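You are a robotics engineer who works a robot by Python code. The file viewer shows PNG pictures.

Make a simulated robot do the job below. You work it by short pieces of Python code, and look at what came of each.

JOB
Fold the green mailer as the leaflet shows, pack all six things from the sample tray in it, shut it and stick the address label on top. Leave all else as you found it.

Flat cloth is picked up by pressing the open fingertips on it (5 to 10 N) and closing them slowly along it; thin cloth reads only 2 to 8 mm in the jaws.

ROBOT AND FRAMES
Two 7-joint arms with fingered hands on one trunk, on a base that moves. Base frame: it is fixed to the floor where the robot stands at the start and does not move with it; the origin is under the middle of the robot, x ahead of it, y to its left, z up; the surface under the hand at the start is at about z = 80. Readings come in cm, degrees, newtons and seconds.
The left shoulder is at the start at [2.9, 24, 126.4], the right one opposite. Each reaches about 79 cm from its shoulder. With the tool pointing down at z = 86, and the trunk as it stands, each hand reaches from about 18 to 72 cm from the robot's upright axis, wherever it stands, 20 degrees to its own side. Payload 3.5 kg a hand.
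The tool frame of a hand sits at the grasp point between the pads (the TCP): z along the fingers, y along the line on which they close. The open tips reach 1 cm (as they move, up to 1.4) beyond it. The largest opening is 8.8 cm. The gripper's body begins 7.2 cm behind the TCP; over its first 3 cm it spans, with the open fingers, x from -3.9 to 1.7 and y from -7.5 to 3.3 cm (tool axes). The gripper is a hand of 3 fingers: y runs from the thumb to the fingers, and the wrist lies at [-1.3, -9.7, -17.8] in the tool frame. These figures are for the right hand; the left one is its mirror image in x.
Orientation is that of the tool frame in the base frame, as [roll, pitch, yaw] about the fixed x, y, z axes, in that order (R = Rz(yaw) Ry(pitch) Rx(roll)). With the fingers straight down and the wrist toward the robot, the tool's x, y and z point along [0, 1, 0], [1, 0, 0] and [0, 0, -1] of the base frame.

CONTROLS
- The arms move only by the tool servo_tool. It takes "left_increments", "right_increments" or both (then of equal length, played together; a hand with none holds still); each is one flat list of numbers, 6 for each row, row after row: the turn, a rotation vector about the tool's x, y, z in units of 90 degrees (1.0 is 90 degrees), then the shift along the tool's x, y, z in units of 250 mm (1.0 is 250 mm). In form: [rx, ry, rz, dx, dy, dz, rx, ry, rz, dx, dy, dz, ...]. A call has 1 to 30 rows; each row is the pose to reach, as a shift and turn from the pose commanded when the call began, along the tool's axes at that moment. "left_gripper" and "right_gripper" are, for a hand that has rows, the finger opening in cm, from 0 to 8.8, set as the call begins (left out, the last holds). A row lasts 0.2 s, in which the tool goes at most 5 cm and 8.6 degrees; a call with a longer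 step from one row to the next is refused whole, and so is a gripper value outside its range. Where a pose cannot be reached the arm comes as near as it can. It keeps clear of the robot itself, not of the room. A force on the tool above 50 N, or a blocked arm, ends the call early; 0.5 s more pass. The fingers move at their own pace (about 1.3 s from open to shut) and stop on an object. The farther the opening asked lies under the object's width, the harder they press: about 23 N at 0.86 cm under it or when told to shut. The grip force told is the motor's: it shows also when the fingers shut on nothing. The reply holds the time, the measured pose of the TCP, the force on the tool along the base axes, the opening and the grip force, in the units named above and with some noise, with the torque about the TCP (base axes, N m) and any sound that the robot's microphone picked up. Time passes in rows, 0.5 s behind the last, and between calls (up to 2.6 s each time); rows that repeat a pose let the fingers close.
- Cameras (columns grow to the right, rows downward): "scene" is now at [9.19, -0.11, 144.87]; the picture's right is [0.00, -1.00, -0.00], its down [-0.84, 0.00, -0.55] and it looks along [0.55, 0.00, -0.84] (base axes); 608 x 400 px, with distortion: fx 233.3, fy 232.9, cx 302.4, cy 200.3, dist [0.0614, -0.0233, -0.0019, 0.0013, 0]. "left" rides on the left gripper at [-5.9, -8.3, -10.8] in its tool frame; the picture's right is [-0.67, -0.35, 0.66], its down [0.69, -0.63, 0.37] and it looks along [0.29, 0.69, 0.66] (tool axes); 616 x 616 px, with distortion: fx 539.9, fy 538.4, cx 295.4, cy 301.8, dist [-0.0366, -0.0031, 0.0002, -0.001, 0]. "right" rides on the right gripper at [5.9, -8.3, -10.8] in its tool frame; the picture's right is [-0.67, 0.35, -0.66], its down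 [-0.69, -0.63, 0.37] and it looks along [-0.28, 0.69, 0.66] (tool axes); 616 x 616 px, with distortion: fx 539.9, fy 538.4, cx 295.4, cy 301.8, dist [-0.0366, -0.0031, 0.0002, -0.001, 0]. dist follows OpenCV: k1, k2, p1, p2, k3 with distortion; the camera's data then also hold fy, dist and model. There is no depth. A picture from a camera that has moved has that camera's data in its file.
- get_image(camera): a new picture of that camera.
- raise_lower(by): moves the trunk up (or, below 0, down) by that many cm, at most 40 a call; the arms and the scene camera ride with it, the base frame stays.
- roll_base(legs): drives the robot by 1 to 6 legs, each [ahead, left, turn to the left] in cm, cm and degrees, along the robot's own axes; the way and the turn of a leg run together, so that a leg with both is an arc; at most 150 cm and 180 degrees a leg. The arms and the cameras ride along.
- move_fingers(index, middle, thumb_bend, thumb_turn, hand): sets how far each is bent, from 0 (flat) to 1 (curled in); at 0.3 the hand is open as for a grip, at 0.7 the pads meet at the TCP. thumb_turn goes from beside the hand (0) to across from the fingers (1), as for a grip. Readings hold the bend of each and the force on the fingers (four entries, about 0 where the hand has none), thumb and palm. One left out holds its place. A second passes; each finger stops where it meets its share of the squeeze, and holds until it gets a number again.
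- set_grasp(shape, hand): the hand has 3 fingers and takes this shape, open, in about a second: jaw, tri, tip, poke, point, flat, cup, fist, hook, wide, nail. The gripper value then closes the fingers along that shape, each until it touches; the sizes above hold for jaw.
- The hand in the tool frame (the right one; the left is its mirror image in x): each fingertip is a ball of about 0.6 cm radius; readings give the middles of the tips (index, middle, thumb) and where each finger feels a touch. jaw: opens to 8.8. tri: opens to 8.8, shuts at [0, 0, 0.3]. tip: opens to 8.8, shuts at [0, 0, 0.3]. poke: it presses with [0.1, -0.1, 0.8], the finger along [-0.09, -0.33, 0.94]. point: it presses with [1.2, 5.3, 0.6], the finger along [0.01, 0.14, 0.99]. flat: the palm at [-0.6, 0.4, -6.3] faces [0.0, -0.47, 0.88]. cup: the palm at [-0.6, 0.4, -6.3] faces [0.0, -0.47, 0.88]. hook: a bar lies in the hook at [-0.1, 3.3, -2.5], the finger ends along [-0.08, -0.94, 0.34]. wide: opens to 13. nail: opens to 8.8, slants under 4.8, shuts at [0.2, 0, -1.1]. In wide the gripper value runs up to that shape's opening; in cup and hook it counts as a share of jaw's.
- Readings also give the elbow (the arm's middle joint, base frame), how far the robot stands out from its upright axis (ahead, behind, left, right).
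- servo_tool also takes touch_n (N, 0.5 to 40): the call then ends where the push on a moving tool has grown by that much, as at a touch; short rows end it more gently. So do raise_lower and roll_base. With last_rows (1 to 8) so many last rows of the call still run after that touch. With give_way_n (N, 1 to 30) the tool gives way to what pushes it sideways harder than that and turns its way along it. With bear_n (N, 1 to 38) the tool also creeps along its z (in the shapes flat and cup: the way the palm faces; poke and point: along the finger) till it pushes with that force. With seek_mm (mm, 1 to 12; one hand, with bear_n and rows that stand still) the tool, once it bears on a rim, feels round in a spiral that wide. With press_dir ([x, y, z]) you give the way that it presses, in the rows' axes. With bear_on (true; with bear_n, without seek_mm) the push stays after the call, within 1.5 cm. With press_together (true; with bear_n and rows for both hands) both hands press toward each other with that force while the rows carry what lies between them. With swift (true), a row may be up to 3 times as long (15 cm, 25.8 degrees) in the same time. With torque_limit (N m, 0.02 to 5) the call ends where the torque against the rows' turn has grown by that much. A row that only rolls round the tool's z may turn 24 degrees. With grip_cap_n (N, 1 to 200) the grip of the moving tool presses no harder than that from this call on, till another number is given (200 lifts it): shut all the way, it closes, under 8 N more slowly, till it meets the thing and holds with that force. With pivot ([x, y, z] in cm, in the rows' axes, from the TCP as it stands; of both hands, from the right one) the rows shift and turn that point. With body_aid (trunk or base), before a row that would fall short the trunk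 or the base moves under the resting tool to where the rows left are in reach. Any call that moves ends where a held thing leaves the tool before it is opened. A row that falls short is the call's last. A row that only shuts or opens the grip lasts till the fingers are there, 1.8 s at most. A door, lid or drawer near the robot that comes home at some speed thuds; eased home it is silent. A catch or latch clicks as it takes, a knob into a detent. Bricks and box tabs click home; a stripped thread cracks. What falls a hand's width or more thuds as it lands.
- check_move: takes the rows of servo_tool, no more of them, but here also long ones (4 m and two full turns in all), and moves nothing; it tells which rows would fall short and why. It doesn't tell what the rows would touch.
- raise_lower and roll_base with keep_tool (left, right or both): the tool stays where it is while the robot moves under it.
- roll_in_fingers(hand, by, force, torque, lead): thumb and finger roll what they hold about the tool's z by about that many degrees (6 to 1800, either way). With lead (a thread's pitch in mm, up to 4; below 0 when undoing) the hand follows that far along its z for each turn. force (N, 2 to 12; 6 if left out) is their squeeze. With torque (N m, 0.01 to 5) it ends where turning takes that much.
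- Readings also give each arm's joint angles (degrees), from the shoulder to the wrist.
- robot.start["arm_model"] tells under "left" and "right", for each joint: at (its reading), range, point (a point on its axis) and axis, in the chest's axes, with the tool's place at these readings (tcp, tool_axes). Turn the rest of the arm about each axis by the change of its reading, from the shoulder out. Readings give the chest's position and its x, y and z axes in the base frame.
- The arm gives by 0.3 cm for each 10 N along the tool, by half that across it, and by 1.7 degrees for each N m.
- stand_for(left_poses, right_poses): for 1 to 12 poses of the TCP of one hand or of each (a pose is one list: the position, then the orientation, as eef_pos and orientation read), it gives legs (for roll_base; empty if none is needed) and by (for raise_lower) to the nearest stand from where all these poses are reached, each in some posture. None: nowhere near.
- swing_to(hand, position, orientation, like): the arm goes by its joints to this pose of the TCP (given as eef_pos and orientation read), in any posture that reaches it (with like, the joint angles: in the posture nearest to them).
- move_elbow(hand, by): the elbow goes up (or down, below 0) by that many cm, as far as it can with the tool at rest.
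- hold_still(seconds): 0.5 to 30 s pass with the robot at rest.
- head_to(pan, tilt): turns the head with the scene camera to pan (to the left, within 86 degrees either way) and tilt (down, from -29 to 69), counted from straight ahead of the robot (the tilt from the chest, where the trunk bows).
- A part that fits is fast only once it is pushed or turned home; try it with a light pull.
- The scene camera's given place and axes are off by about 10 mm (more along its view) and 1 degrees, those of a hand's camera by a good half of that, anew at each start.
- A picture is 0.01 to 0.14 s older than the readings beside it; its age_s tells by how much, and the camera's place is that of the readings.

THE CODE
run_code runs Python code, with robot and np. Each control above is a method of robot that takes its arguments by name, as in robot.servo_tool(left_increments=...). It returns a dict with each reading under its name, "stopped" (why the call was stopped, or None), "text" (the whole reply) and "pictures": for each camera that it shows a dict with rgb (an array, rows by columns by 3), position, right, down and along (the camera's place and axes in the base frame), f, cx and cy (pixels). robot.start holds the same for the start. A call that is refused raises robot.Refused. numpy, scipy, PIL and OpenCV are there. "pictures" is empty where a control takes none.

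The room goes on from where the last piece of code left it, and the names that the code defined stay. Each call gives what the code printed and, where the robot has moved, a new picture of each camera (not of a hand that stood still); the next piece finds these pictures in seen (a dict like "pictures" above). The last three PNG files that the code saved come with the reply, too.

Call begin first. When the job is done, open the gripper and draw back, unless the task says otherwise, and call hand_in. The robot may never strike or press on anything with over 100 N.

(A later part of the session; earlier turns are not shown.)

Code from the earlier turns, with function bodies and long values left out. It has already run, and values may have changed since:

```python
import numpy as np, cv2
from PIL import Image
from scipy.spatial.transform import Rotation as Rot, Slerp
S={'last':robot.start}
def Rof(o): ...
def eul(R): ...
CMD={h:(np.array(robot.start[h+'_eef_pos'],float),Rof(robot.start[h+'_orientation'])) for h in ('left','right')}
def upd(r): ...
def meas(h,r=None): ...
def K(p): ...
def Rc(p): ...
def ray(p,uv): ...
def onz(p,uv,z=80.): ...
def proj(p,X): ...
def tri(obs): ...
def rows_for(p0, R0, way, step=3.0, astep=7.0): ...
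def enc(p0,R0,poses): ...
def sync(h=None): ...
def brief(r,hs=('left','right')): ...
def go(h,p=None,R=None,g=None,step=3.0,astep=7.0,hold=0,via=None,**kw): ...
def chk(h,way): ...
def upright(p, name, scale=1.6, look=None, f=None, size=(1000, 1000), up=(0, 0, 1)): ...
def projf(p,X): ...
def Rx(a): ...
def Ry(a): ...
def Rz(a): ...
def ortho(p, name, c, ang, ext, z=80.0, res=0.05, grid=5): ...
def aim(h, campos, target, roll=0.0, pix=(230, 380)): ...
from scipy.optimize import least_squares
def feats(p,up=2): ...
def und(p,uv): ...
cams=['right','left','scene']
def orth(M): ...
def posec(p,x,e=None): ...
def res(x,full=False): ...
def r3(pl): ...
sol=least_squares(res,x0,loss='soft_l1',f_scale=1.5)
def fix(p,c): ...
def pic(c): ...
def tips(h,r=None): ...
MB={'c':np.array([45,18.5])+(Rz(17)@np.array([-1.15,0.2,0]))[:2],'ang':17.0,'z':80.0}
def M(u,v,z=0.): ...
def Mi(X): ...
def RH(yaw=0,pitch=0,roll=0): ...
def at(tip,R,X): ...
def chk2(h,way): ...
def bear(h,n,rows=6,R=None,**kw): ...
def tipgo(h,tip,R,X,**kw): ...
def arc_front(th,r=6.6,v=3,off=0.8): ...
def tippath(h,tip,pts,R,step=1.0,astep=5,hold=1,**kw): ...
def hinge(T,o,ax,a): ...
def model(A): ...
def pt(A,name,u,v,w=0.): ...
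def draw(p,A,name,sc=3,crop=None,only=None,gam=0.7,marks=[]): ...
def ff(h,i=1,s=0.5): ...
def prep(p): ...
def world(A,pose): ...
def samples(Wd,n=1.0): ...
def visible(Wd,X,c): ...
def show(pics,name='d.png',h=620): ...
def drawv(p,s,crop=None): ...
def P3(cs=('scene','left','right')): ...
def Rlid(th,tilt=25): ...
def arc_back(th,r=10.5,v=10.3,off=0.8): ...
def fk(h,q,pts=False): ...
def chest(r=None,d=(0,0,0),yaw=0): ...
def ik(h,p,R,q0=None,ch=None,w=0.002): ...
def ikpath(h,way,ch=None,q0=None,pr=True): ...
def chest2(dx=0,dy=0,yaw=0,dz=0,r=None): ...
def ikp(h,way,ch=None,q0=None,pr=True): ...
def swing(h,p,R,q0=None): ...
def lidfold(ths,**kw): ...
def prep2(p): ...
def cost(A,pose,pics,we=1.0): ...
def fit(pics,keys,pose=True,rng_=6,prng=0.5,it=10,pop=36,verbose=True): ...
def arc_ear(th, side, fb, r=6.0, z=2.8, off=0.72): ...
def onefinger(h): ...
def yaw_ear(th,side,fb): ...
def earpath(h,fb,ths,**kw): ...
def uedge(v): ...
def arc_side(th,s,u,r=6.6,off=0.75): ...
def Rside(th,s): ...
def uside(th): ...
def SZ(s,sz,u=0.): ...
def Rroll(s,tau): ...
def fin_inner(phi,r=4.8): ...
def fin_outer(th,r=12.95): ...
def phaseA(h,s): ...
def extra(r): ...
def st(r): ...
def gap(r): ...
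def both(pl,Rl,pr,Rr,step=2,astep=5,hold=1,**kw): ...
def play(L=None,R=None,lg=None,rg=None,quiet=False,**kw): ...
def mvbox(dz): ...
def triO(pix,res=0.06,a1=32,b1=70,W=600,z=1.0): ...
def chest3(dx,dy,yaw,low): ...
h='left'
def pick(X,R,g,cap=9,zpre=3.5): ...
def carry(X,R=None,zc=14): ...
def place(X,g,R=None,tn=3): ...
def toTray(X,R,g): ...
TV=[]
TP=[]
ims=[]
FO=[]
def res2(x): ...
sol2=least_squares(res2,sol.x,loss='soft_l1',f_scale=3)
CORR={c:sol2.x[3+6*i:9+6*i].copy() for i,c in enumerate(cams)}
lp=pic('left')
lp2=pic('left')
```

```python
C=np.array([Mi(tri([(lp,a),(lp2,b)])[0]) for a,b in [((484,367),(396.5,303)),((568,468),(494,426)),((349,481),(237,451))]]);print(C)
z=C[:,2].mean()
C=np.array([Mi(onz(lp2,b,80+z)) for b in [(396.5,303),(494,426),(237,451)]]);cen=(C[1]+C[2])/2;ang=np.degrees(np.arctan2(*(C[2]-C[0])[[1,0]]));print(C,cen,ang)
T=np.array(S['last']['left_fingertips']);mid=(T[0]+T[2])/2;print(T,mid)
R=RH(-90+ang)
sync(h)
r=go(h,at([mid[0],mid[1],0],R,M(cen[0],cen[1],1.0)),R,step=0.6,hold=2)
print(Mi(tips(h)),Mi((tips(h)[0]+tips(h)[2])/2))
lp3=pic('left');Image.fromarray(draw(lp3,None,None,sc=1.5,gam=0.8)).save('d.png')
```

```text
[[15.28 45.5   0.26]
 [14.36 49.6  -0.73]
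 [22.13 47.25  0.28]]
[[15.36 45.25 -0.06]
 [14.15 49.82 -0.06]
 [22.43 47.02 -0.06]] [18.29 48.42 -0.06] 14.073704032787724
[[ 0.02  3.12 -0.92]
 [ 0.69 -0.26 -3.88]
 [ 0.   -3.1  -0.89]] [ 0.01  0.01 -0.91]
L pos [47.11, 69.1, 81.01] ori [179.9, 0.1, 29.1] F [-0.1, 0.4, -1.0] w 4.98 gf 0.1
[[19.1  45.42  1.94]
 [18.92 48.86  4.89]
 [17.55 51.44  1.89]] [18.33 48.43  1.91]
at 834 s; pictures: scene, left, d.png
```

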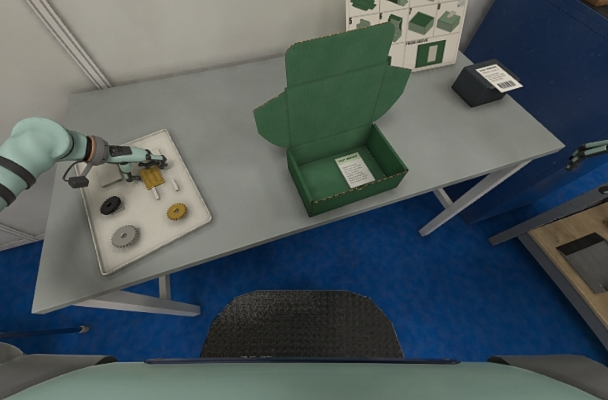

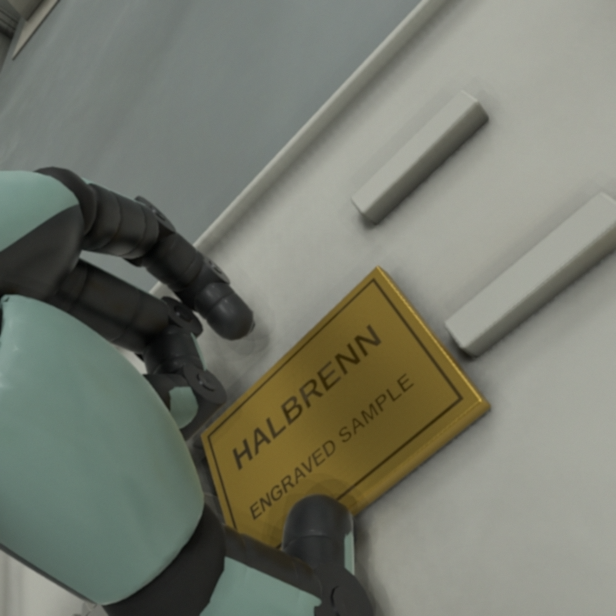

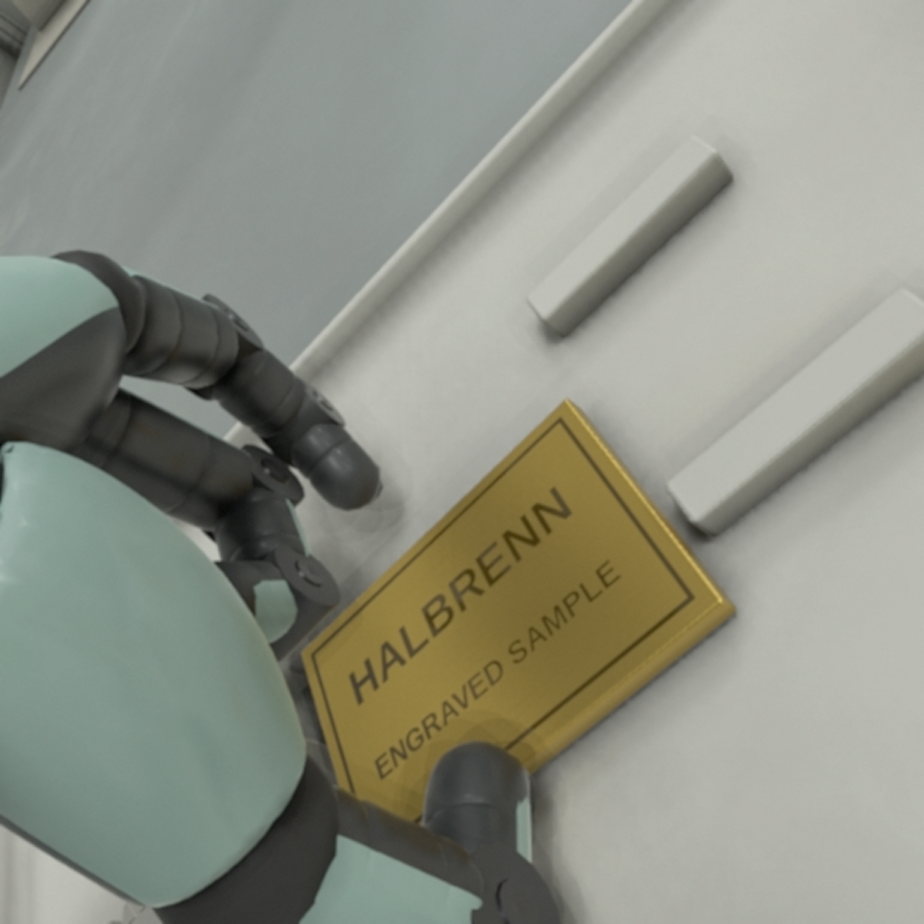

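```python
for z in (0.5,0.7):
    C=np.array([Mi(onz(lp3,b,80+z)) for b in [(378.5,267),(485,400),(201,435)]]);cen=(C[1]+C[2])/2;ang=np.degrees(np.arctan2(*(C[2]-C[0])[[1,0]]));print(C.round(2).tolist(),cen,ang,np.linalg.norm(C[0]-C[1]),np.linalg.norm(C[0]-C[2]))
cen=np.array([17.98,48.62])
R=RH(-90+13.8)
r=go(h,at([0,0,0],R,M(cen[0],cen[1],1.0)),R,step=0.6,hold=2,quiet=True)
r=go(h,M(cen[0],cen[1],-0.4),R,step=0.1,touch_n=2.5)
print(Mi(tips(h)),r['left_finger forces'],r.get('left_touch'))
lp3=pic('left');Image.fromarray(draw(lp3,None,None,sc=2,crop=(100,200,520,616),gam=0.8)).save('d.png')
```

```text
[[15.35, 45.6, 0.5], [14.18, 49.97, 0.5], [22.23, 47.3, 0.5]] [18.21 48.63  0.5 ] 13.853212201625269 4.521032778416675 7.091531136794589
[[15.27, 45.77, 0.7], [14.13, 50.05, 0.7], [22.02, 47.43, 0.7]] [18.07 48.74  0.7 ] 13.853212201625318 4.432241382194177 6.9522561122919475
L pos [46.84, 69.24, 80.09] ori [179.9, 0.1, 29.1] F [0.1, 0.1, 1.1] w 4.97 gf 0.1
STOPPED: stopped in row 12 (left hand): the force on the tool changed by as much as was asked; the commanded pose now lies on the row's line, as far along as the tool got
[[18.88 45.62  1.02]
 [18.7  49.07  3.97]
 [17.22 51.72  1.05]] [0.4, 0.0, 0.0, 0.0, 0.8, 0.0] [[-0.28, 3.06, -0.31], None, [0.37, -2.79, -0.25]]
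at 837 s; pictures: scene, left, d.png
```

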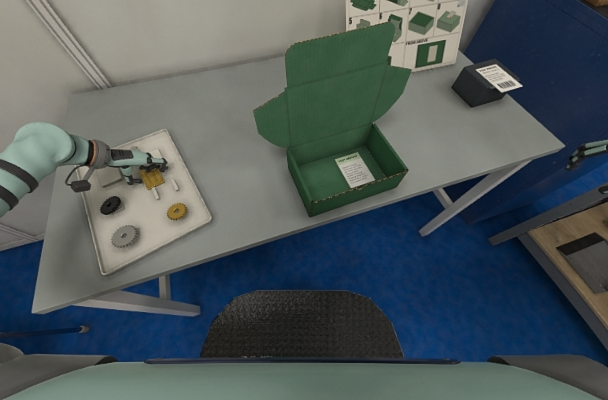

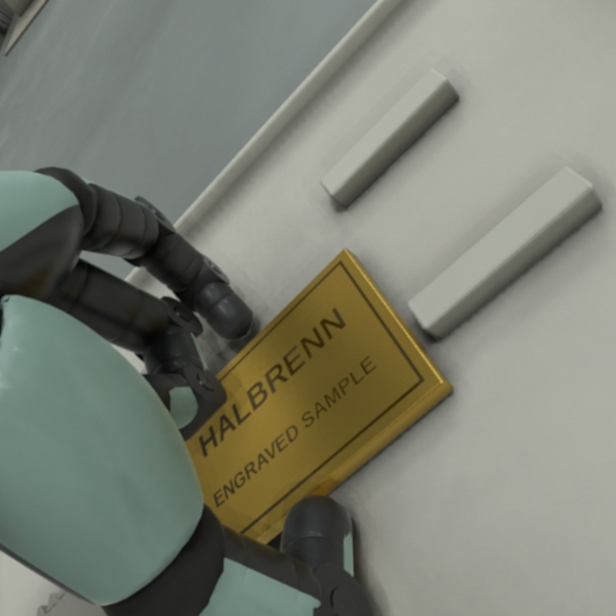

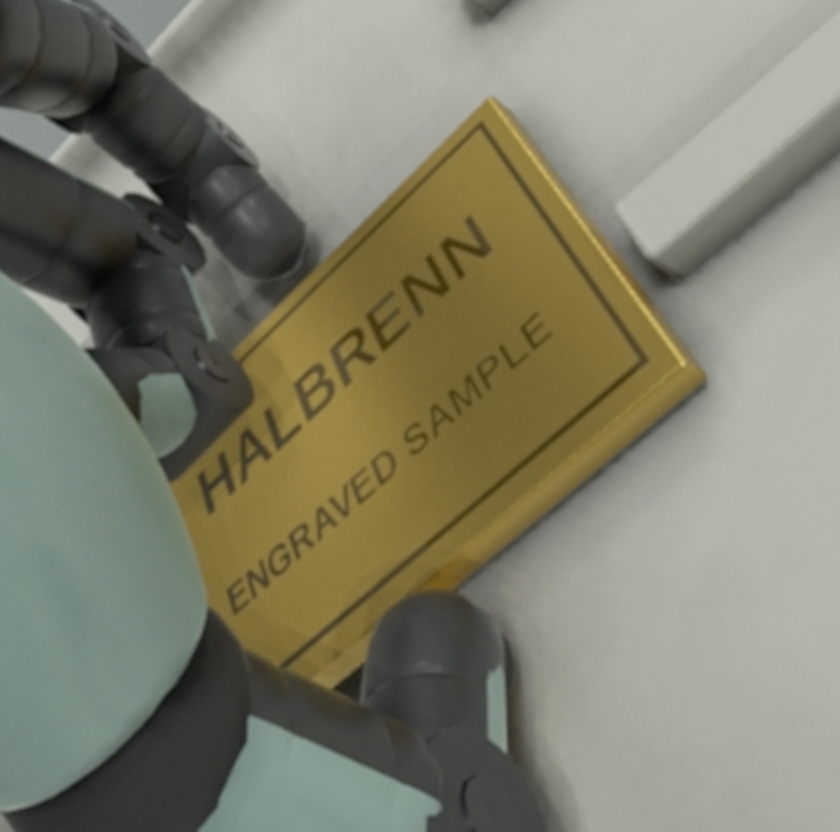

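```python
r=go(h,g=0,hold=10,grip_cap_n=6,bear_n=3)
print(Mi(tips(h)),r['left_finger forces'],r.get('left_touch'),extra(r))
r=go(h,CMD[h][0]+[0,0,1.0],step=0.5)
for k in range(3):
    r=upd(robot.hold_still(seconds=1.5));print(r['left_grip_width'],r['left_finger forces'],r.get('left_touch'),r['left_mean force'],extra(r))
lp3=pic('left');Image.fromarray(draw(lp3,None,None,sc=2,crop=(100,200,520,616),gam=0.8)).save('d.png')
```

```text
L pos [46.83, 69.32, 80.0] ori [179.9, 0.1, 29.1] F [0.0, 1.4, 3.2] w 4.03 gf 5.2
[[18.72 46.17  1.12]
 [18.65 49.17  4.73]
 [17.33 51.14  1.22]] [5.4, 0.0, 0.1, 0.1, 6.9, 0.1] [[-0.04, 2.26, -0.82], None, [0.04, -2.23, -0.81]] []
L pos [46.79, 69.18, 80.84] ori [179.9, 0.1, 29.1] F [-0.1, -0.2, -0.9] w 4.01 gf 6.1
3.96 [5.4, 0.0, 0.0, 0.0, 5.2, 0.0] [[0.31, 2.35, -0.48], None, [0.22, -2.23, -0.47]] [0.33, 0.05, -1.11] []
3.96 [5.5, 0.0, 0.0, 0.1, 5.3, 0.0] [[0.35, 2.38, -0.55], None, [0.11, -2.18, -0.55]] [0.28, 0.13, -1.23] []
3.96 [5.3, 0.0, 0.0, 0.1, 5.2, 0.1] [[0.38, 2.34, -0.46], None, [0.15, -2.22, -0.44]] [0.35, 0.09, -1.15] []
at 845 s; pictures: scene, left, d.png
```

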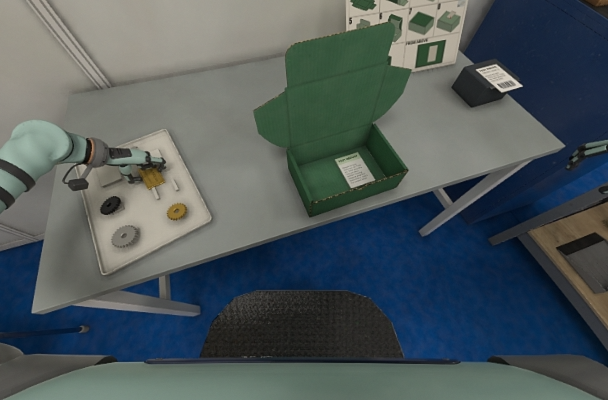

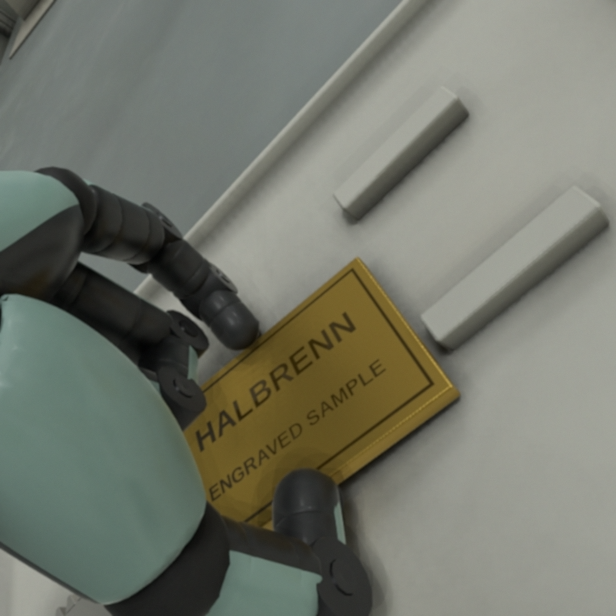

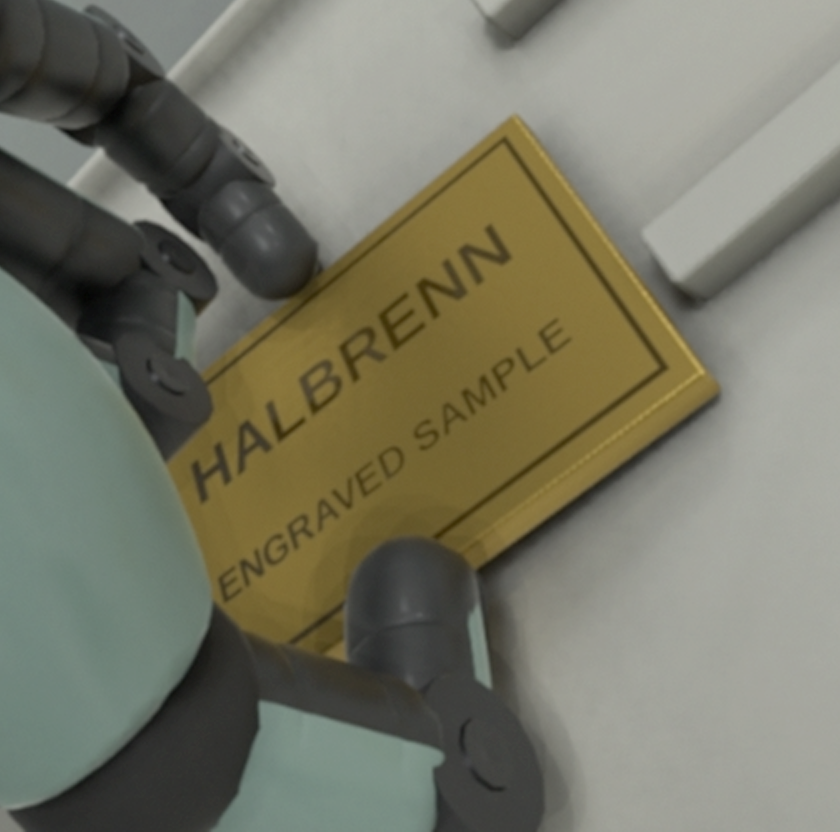

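```python
r=go(h,CMD[h][0]+[0,0,1.5],step=0.5)
for k in range(3):
    r=upd(robot.hold_still(seconds=1.5));print(r['left_grip_width'],r['left_finger forces'],r.get('left_touch'),r['left_mean force'],extra(r))
lp3=pic('left');Image.fromarray(draw(lp3,None,None,sc=1.6,crop=(100,200,560,616),gam=0.8)).save('d.png')
```

```text
L pos [46.86, 69.16, 82.3] ori [179.9, 0.1, 29.1] F [0.3, -0.2, -1.7] w 3.92 gf 6.1
3.92 [5.0, 0.1, 0.0, 0.0, 5.0, 0.0] [[0.34, 2.33, -0.55], None, [0.17, -2.21, -0.48]] [0.18, -0.28, -1.13] []
3.92 [4.9, 0.1, 0.0, 0.0, 5.0, 0.1] [[0.31, 2.27, -0.54], None, [0.22, -2.19, -0.48]] [-0.05, -0.1, -1.5] []
3.92 [4.9, 0.0, 0.0, 0.0, 5.1, 0.1] [[0.28, 2.29, -0.53], None, [0.16, -2.18, -0.47]] [0.07, -0.07, -1.19] []
at 851 s; pictures: scene, left, d.png
```

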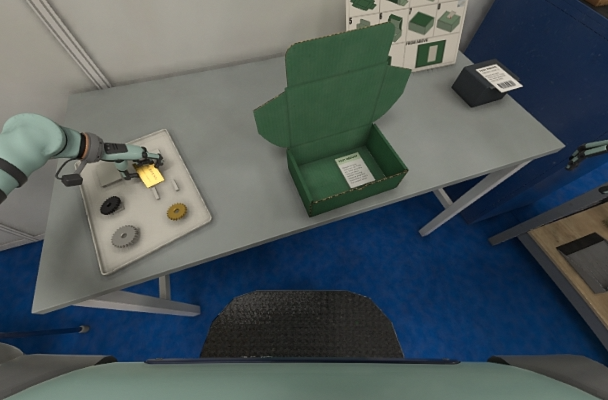

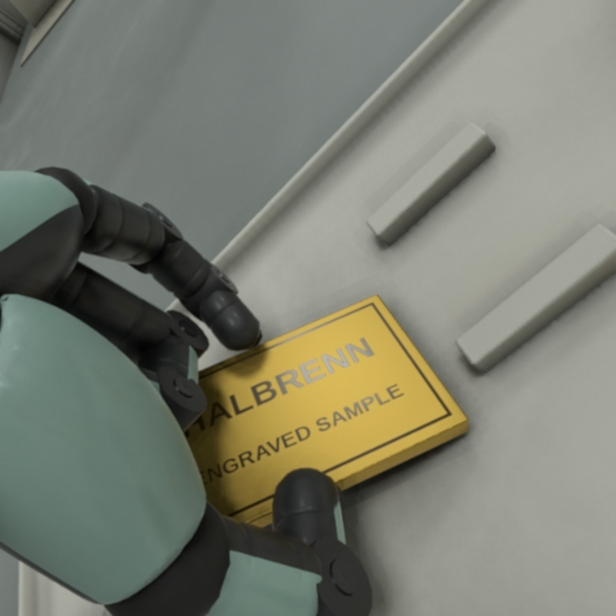

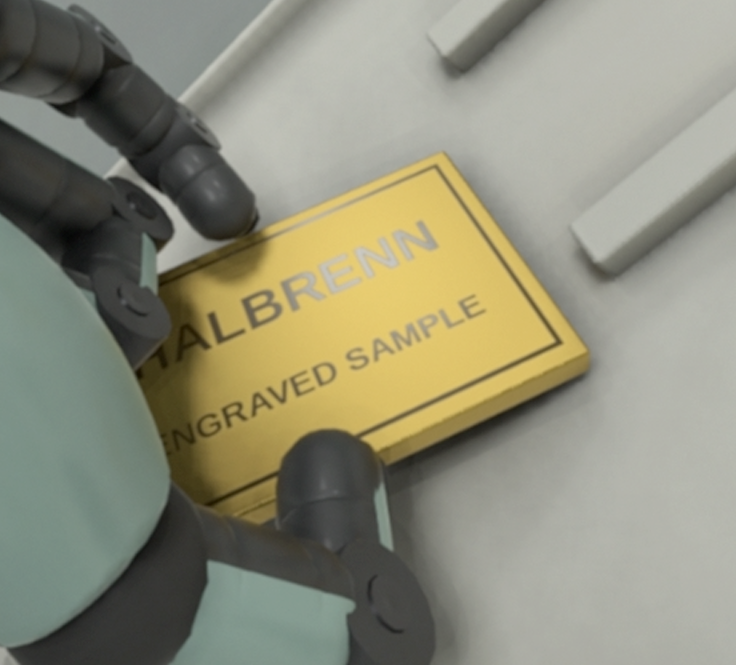

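```python
r=go(h,g=0,hold=3,grip_cap_n=9,quiet=True)
ims=[]
for k in range(3):
    r=go(h,CMD[h][0]+[0,0,0.6],step=0.3,quiet=True)
    r=upd(robot.hold_still(seconds=1.5));print(Mi(meas(h)[0]),r['left_grip_width'],r['left_finger forces'],r.get('left_touch'),r['left_mean force'],extra(r))
    ims.append(pic('left')['rgb'][200:616,100:560])
Image.fromarray(np.hstack(ims)).save('d.png')
```

```text
[18.1  48.64  3.  ] 3.92 [6.9, 0.1, 0.1, 0.1, 6.9, 0.1] [[0.31, 2.14, -0.57], None, [0.31, -2.28, -0.43]] [0.07, 0.01, -1.57] []
[18.23 48.53  3.6 ] 3.92 [6.9, 0.0, 0.1, 0.1, 7.1, 0.1] [[0.35, 2.22, -0.61], None, [0.16, -2.33, -0.39]] [0.04, 0.02, -1.39] []
[18.02 48.58  4.15] 3.87 [7.7, 0.0, 0.0, 0.0, 7.9, 0.1] [[0.3, 2.36, -0.52], None, [0.24, -2.09, -0.52]] [-0.24, -0.17, -1.38] []
at 858 s; pictures: scene, left, d.png
```

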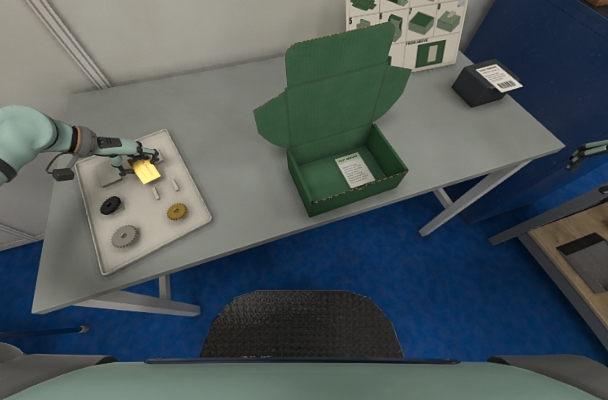

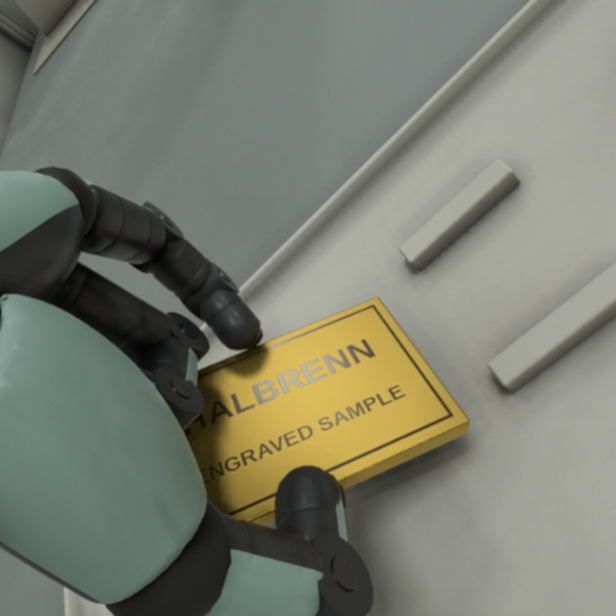

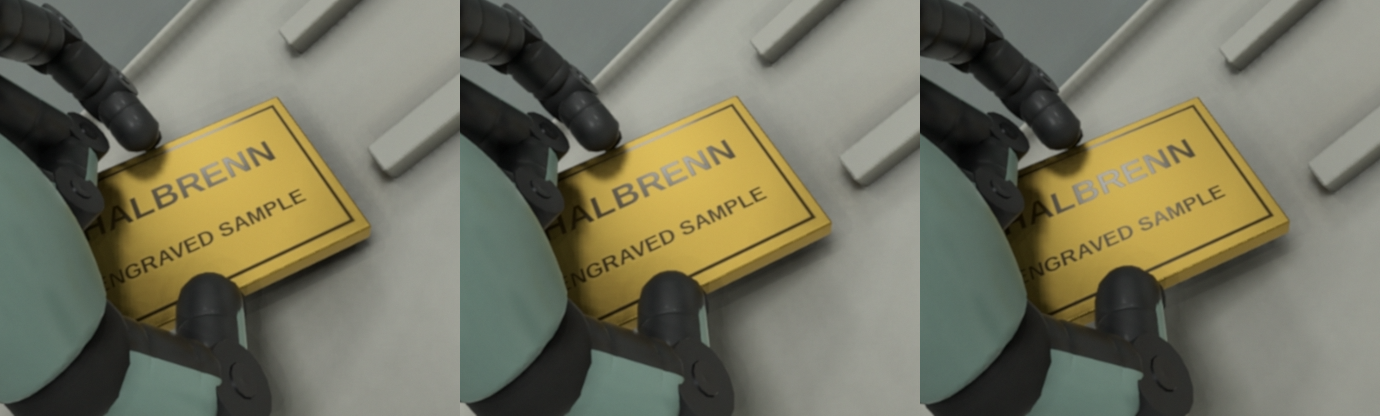

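```python
RN=RH(-90)
r=go(h,M(0,24,6),RN,via=[(M(18,48.6,6),CMD[h][1]),(M(2,34,6),RN)],step=1.0,astep=2,hold=1);print(r[h+'_finger forces'],extra(r))
if not r['stopped']:
    r=go(h,M(0.5,-4.6,13),RN,via=[(M(0,22,13),RN),(M(0,-4.6,13),RN)],step=1.0,hold=1);print(r[h+'_finger forces'],extra(r))
if not r['stopped']:
    r=go(h,M(1.0,-4.6,3.2),RN,step=0.8,touch_n=4);print(r[h+'_finger forces'],extra(r))
```

```text
L pos [35.61, 40.78, 85.79] ori [-179.8, -0.3, 14.9] F [0.3, -0.3, -1.4] w 3.87 gf 9.0
[7.1, 0.0, 0.0, 0.0, 7.1, 0.0] []
L pos [43.21, 13.28, 92.7] ori [-179.8, -0.2, 14.8] F [0.8, 0.8, -1.1] w 3.82 gf 9.2
[7.0, 0.1, 0.1, 0.1, 7.1, 0.0] []
L pos [43.63, 13.25, 87.24] ori [-179.8, -0.2, 14.8] F [0.5, 0.1, -0.8] w 2.0 gf 0.2
STOPPED: stopped in row 8 (left hand): the held thing left the tool; the commanded pose is now the measured one
[0.1, 0.0, 0.0, 0.0, 0.1, 0.0] ['stopped in row 8 (left hand): the held thing left the tool; the commanded pose is now the measured one']
at 878 s; pictures: scene, left
```

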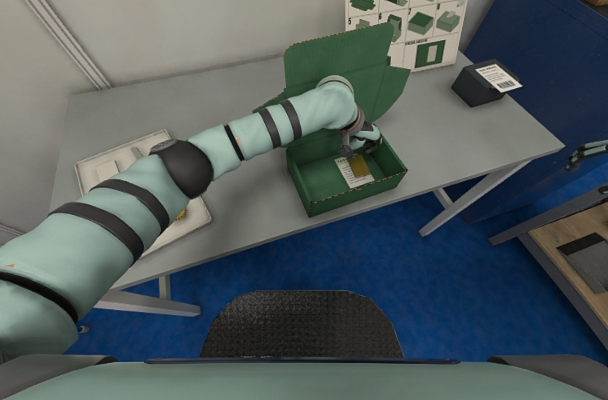

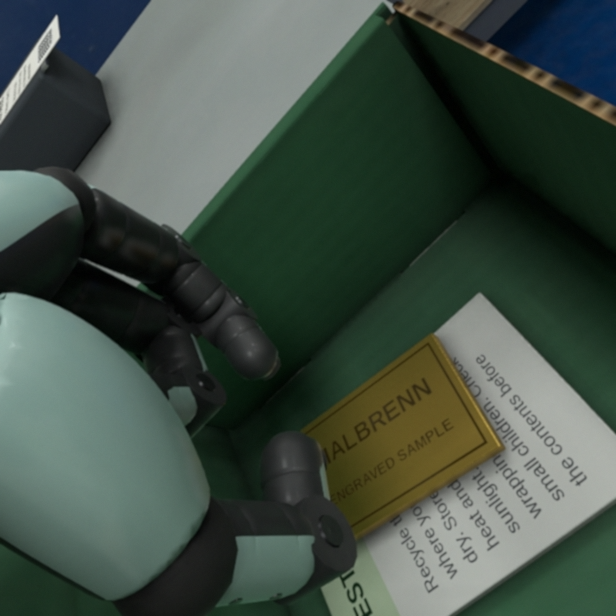

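```python
lp=pic('left')
print([Mi(onz(lp,uv,81.15)).round(1).tolist() for uv in [(434,334),(502,446),(302,431)]],[Mi(onz(lp,uv,80.7)).round(1).tolist() for uv in [(479,292),(330,590)]])
r=go(h,M(0,-4.6,14),RN,step=2,quiet=True,grip_cap_n=200)
r=toTray((25.5,51.2),RH(-71),3.0)
r=go(h,M(25.5,51.2,6.5),RH(-71),quiet=True,hold=1)
lp=pic('left');_=ortho(lp,'o.png',MB['c'],MB['ang'],((18,33),(44,58)),z=80.9,res=0.02,grid=1)
```

```text
[[-2.1, -7.6, 1.2], [-1.7, -3.2, 1.2], [4.1, -8.2, 1.2]] [[-4.1, -7.9, 0.7], [5.9, -3.1, 0.7]]
at 887 s; pictures: scene, left, o.png
```

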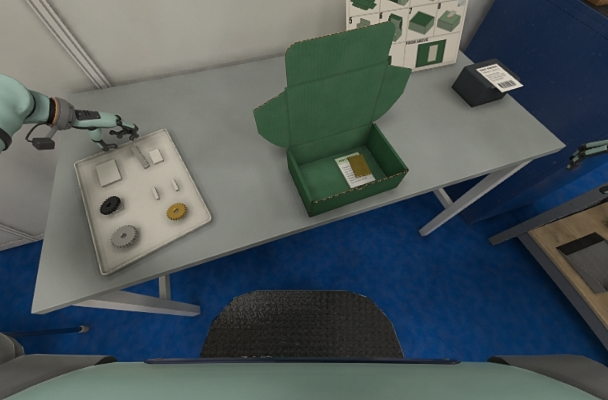

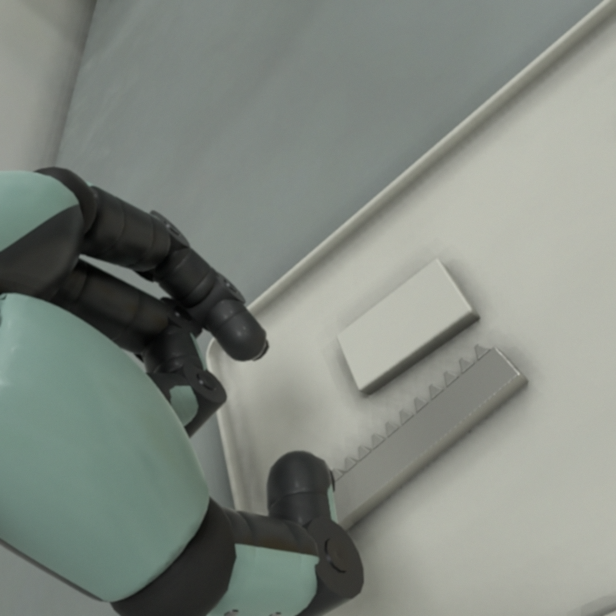

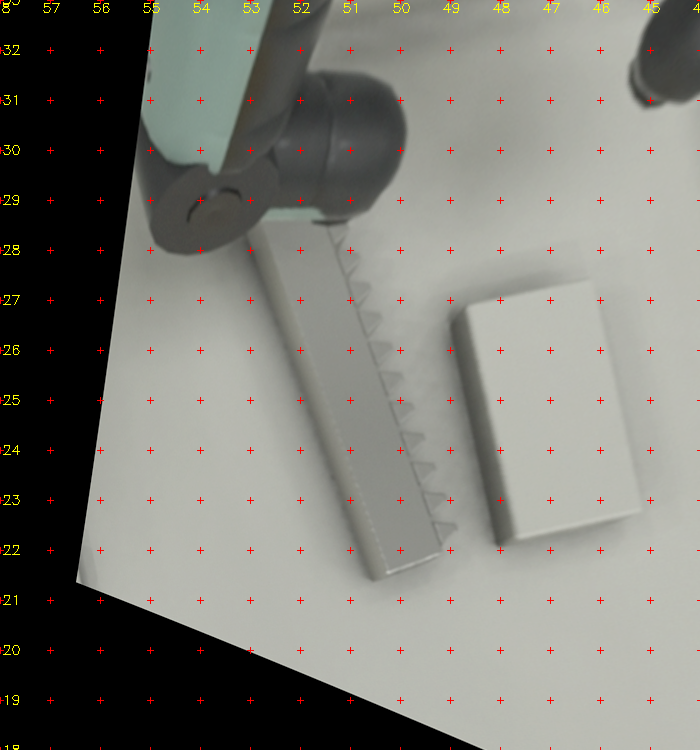

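```python
r=go(h,M(10,50,12),RH(-60),quiet=True)
upd(robot.set_grasp(shape='jaw',hand=h))
TV=[]
for cp,tg,ro in [(M(-10,56,24),M(5,50,1),0),(M(-2,68,20),M(6,52,1),0),(M(-8,46,22),M(7,54,1),0)]:
    p,R=aim('left',cp,tg,ro,pix=(440,330))
    t=chk('left',[(p,R)]);print(Mi(p),t[:40].split('\n')[0])
    if t.startswith('every'):
        r=go('left',p,R,hold=2,quiet=True);TV.append(pic('left'))
ims=[ortho(p,None,MB['c'],MB['ang'],((-3,17),(39,63)),z=81.6,res=0.04,grid=2) for p in TV]
Image.fromarray(np.hstack(ims)).save('o.png')
```

```text
[ 0.29 55.85 13.31] every row is in reach
[ 6.23 59.77 10.78] every row is in reach
[-0.63 54.1  11.99] left hand would fall short: row 1 (row 1
at 895 s; pictures: scene, left, o.png
```

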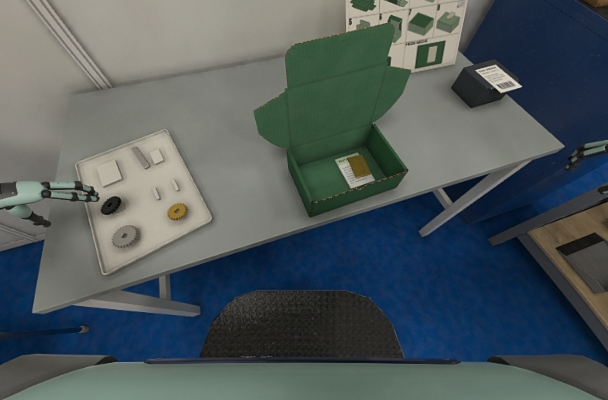

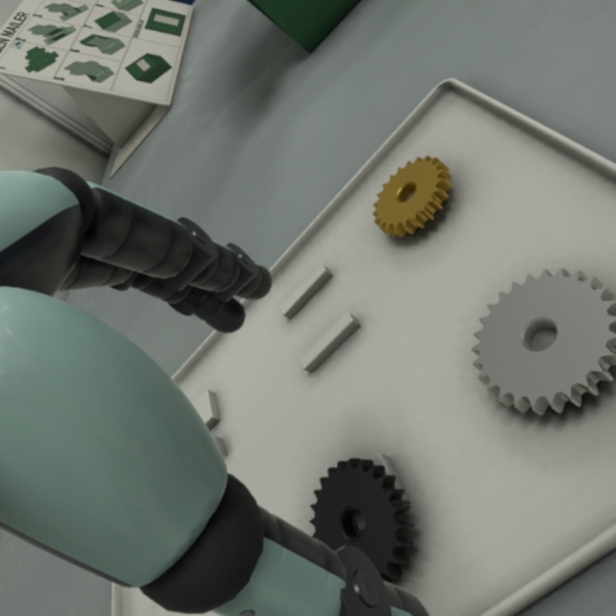

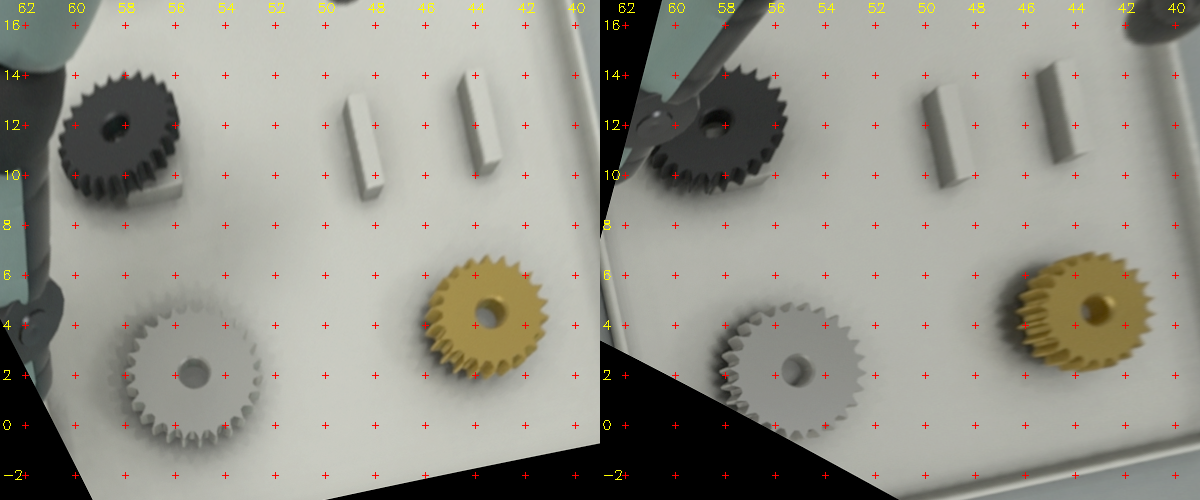

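```python
def pick(X,R,g,cap=9,zpre=3.8,lift=1.2):
    r=go(h,M(X[0],X[1],zpre),R,g=g,step=2,hold=1,quiet=True)
    sync(h);r=go(h,M(*X),R,step=0.4,touch_n=3,quiet=True)
    print('down',Mi(tips(h)).round(2).tolist(),r[h+'_contact_force'])
    r=go(h,g=0,hold=8,grip_cap_n=cap,quiet=True)
    print('grip',r[h+'_grip_width'],r[h+'_finger forces'],r.get(h+'_touch'),extra(r))
    r=go(h,CMD[h][0]+[0,0,lift],step=0.6,quiet=True)
    for k in range(2):
        r=upd(robot.hold_still(seconds=1));print(r[h+'_grip_width'],r[h+'_finger forces'],r.get(h+'_touch'),r[h+'_mean force'],extra(r))
    return r
R=RH(-60)@Rx(-0.8)
r=go(h,M(4.5,43.3,9),R,g=6.5,quiet=True)
r=pick(Mi(at([0.1,0,0],R,M(4.5,43.3,1.5))),R,6.5,cap=9)
```

```text
down [[6.01, 39.57, 1.42], [7.13, 40.18, 1.41], [2.39, 46.49, 1.41]] [0.3, 0.3, -0.3]
grip 4.02 [5.9, 2.9, 0.0, 0.1, 8.8, 0.1] [[-0.52, 2.18, 0.33], [0.85, 2.12, 0.26], [-0.08, -2.4, 0.3]] []
4.02 [5.8, 2.9, 0.1, 0.1, 8.8, 0.0] [[-0.49, 2.23, 0.28], [0.88, 2.05, 0.22], [-0.06, -2.43, 0.29]] [0.0, 0.04, -0.95] []
4.02 [5.8, 2.9, 0.1, 0.0, 8.7, 0.0] [[-0.52, 2.19, 0.28], [0.79, 2.14, 0.32], [-0.06, -2.32, 0.29]] [0.24, 0.32, -0.79] []
at 906 s; pictures: scene, left
```

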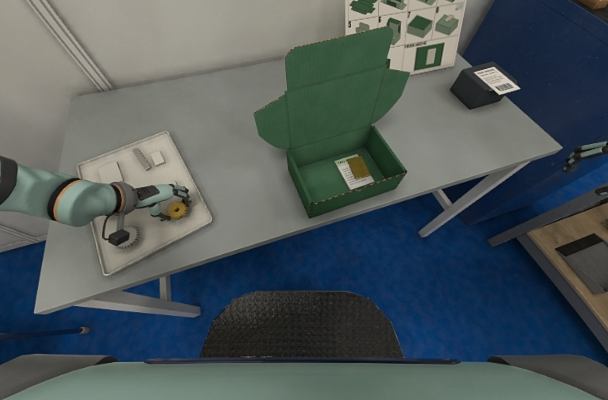

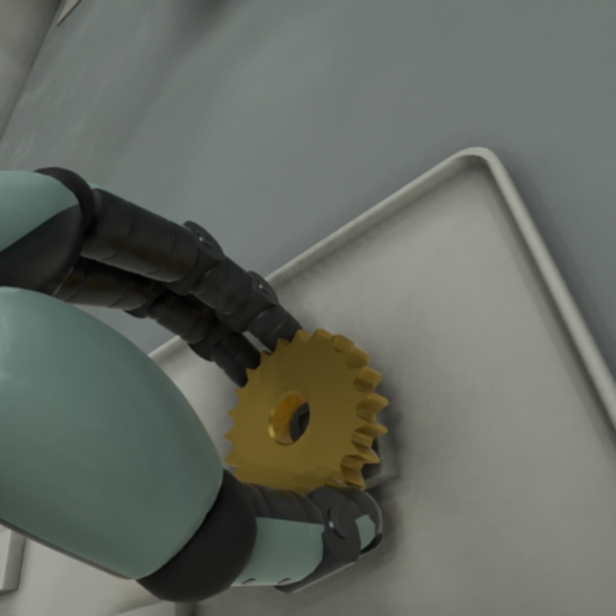

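```python
def carry(X,R,zc=13):
    p=Mi(CMD[h][0])
    way=[(M(p[0],p[1],7),CMD[h][1]),(M(0,24,zc),R),(M(min(X[0],1),X[1],zc),R)]
    t=chk(h,way+[(M(*X),R)])
    if not t.startswith('every'): print(t[:300]);return None
    r=go(h,way[-1][0],R,via=way[:-1],step=2.2,astep=5,hold=0)
    print(r[h+'_finger forces'],extra(r));return r
def place(X,g,R=None,tn=3):
    R=CMD[h][1] if R is None else R
    r=go(h,M(X[0],X[1],X[2]+1.5),R,step=1.5,quiet=True)
    if r['stopped']: return r
    sync(h);r=go(h,M(*X),R,step=0.3,touch_n=tn,quiet=True)
    print('at',Mi(meas(h)[0]),r[h+'_contact_force'])
    r=go(h,g=g,hold=4,grip_cap_n=200,quiet=True);print(extra(r))
    r=go(h,CMD[h][0]+[0,0,2],step=0.7,quiet=True)
    r=go(h,M(min(X[0],0),X[1],14),step=2,quiet=True);return r
R=RH(-12)@Rx(-0.8)
r=carry((0.5,7.0,1.2),R)
if r and not r['stopped']: r=place((0.5,7.0,1.2),5.6)
```

```text
left hand would fall short: row 2, 3, 4 (row 2: joint 1, 2 at its end (1 is at the shoulder); short by 7.6 cm and 18.0 degrees; another posture of the arm reaches the last pose; with body_aid the robot looks for a place from which the rows are in reach)
left fingertips at the last pose, as now bent
at 906 s; pictures: scene
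```

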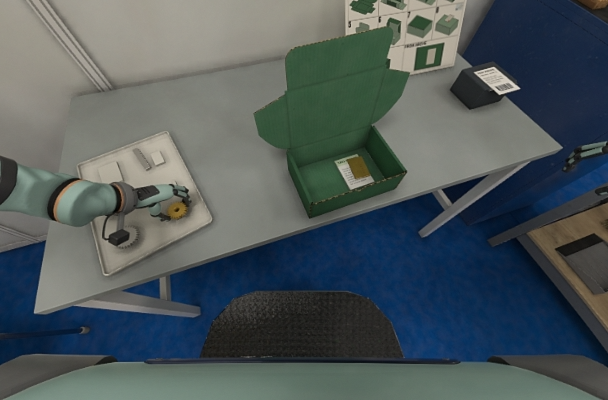

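```python
print(S['last']['left_joint angles'],Mi(S['last']['left_elbow']))
p=Mi(CMD[h][0])
for yw in (-12,-30,-45,-60,-90):
    R=RH(yw)@Rx(-0.8)
    way=[(M(p[0],p[1],7),CMD[h][1]),(M(1,24,13),RH(-80)),(M(0.5,7,13),RH(-80)),(M(0.5,7,13),R),(M(0.5,7,1.2),R)]
    chk2(h,way)
```

```text
[-66.1, 144.5, 20.5, 115.9, -58.7, -21.0, 169.4] [-5.22 61.45 47.63]
left hand would fall short: row 2, 3, 4, 5 (row 2: joint 1, 2 at its end (1 is at the shoulder); short by 2.8 cm and 3.0 degrees; another posture of the arm reaches the last pose; with body_aid the robot looks for a place from which the rows are in reach)
left hand would fall short: row 2, 3, 4, 5 (row 2: joint 1, 2 at its end (1 is at the shoulder); short by 2.8 cm and 3.0 degrees; another posture of the arm reaches the last pose; with body_aid the robot looks for a place from which the rows are in reach)
left hand would fall short: row 2, 3, 4, 5 (row 2: joint 1, 2 at its end (1 is at the shoulder); short by 2.8 cm and 3.0 degrees; another posture of the arm reaches the last pose; with body_aid the robot looks for a place from which the rows are in reach)
left hand would fall short: row 2, 3, 4, 5 (row 2: joint 1, 2 at its end (1 is at the shoulder); short by 2.8 cm and 3.0 degrees; another posture of the arm reaches the last pose; with body_aid the robot looks for a place from which the rows are in reach)
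left hand would fall short: row 2, 3, 4, 5 (row 2: joint 1, 2 at its end (1 is at the shoulder); short by 2.8 cm and 3.0 degrees; another posture of the arm reaches the last pose; with body_aid the robot looks for a place from which the rows are in reach)
at 906 s; pictures: scene
```

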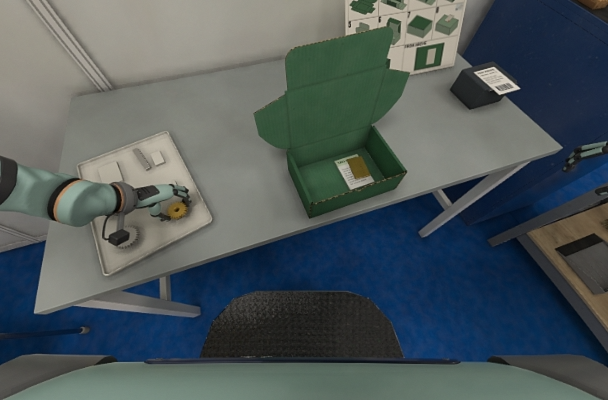

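```python
r=go(h,CMD[h][0]+[0,0,-1.15],step=0.3,touch_n=3,quiet=True)
r=go(h,g=6.5,hold=4,grip_cap_n=200,quiet=True)
r=go(h,CMD[h][0]+[0,0,10],step=2,quiet=True)
r=upd(robot.raise_lower(by=10));sync();print(r['stopped'],Mi(CMD[h][0]))
r=go(h,M(8,52,24),quiet=True)
r=swing(h,M(8,52,22),RH(-70),[15,35,0,105,100,-110,0])
R=RH(-70)@Rx(-0.8);R2=RH(-12)@Rx(-0.8)
chk2(h,[(M(4.5,43.3,9),R),(M(4.5,43.3,1.5),R),(M(4.5,43.3,7),R),(M(0,24,13),RH(-45)),(M(0.5,7,13),R2),(M(0.5,7,1.2),R2)])
```

```text
None [ 4.59 43.26 21.43]
swing q [   7.   49.   20.  106.  115. -113.   -3.] 0.0 0.0 elb [-19.  69.  27.]
L pos [36.22, 69.87, 102.03] ori [-179.8, 0.1, 34.9] F [0.1, -0.5, -0.4] w 6.58 gf 0.0
[5.3, 52.2, 17.6, 106.5, 115.1, -107.7, -4.6]
every row is in reach
at 918 s; pictures: scene, right, left
```

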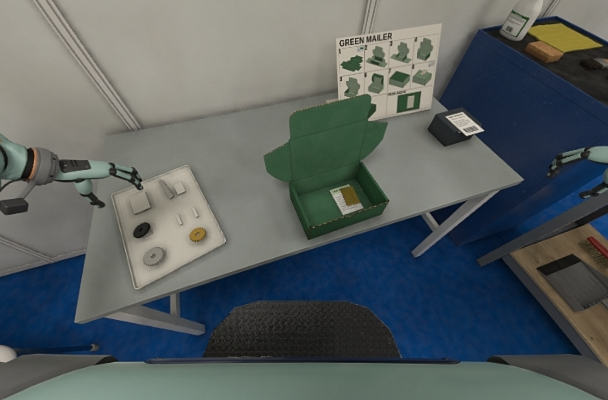

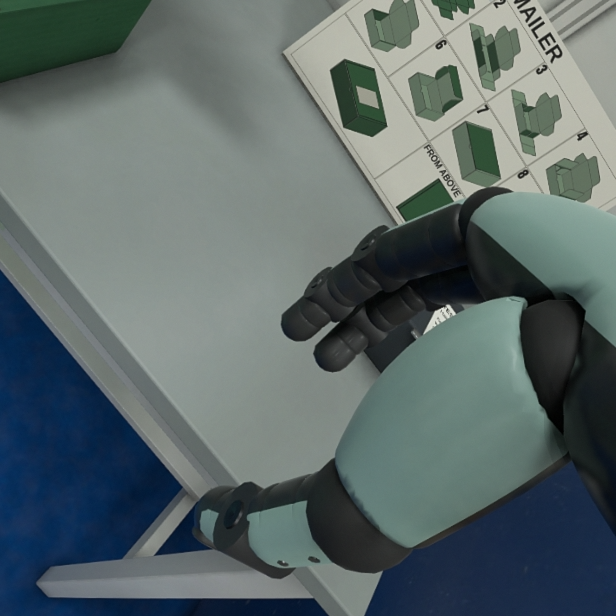

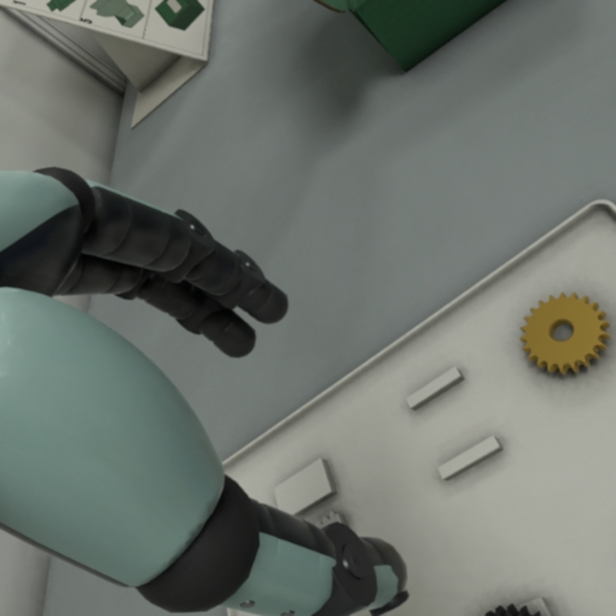

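```python
cy=Mi(onz(pic('left'),(562,330),81.65));print(cy)
r=go(h,M(cy[0],cy[1],9),R,g=6.5,quiet=True)
r=pick(Mi(at([0.1,0,0],R,M(cy[0],cy[1],1.55))),R,6.5,cap=9)
def carry(X,R,zc=13):
    p=Mi(CMD[h][0]);Rm=Rot.from_matrix(CMD[h][1])*Rot.from_rotvec(Rot.from_matrix(CMD[h][1].T@R).as_rotvec()*0.5)
    way=[(M(p[0],p[1],7),CMD[h][1]),(M(0,24,zc),Rm.as_matrix()),(M(min(X[0],1),X[1],zc),R)]
    t=chk(h,way+[(M(*X),R)])
    if not t.startswith('every'): print(t[:300]);return None
    r=go(h,way[-1][0],R,via=way[:-1],step=2.2,astep=5,hold=0)
    print(r[h+'_finger forces'],extra(r));return r
if r['left_grip_width']>3.5:
    r=carry((0.5,7.0,1.2),R2)
    if r and not r['stopped']: r=place((0.5,7.0,1.2),5.6)
```

```text
[ 4.49 43.22  1.65]
down [[5.4, 39.41, 1.19], [6.69, 40.02, 1.07], [3.21, 46.91, 1.06]] [0.1, -0.6, 0.9]
grip 3.83 [5.3, 3.5, 0.0, 0.1, 10.6, 0.1] [[-0.35, 2.02, 0.4], [0.73, 2.02, 0.37], [-0.04, -2.64, 0.4]] []
3.78 [5.3, 3.6, 0.0, 0.0, 9.2, 0.1] [[-0.39, 1.95, 0.45], [0.81, 1.96, 0.37], [0.04, -2.45, 0.27]] [-0.11, 0.19, -0.73] []
3.78 [5.3, 3.6, 0.1, 0.0, 9.0, 0.0] [[-0.36, 2.01, 0.36], [0.86, 1.96, 0.47], [0.11, -2.47, 0.31]] [-0.03, -0.03, -1.12] []
L pos [40.54, 24.62, 92.88] ori [178.9, 0.1, 92.6] F [0.5, 0.3, -0.8] w 3.8 gf 9.2
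[5.5, 3.8, 0.1, 0.1, 9.0, 0.1] []
L pos [40.52, 24.41, 81.37] ori [179.2, 0.1, 93.0] F [0.2, 0.7, 0.5] w 3.88 gf 9.8
STOPPED: stopped in row 6 (left hand): the force on the tool changed by as much as was asked; the commanded pose now lies on the row's line, as far along as the tool got
at [0.53 6.91 1.37] [0.2, 0.7, 0.5]
[]
at 943 s; pictures: scene, left
```

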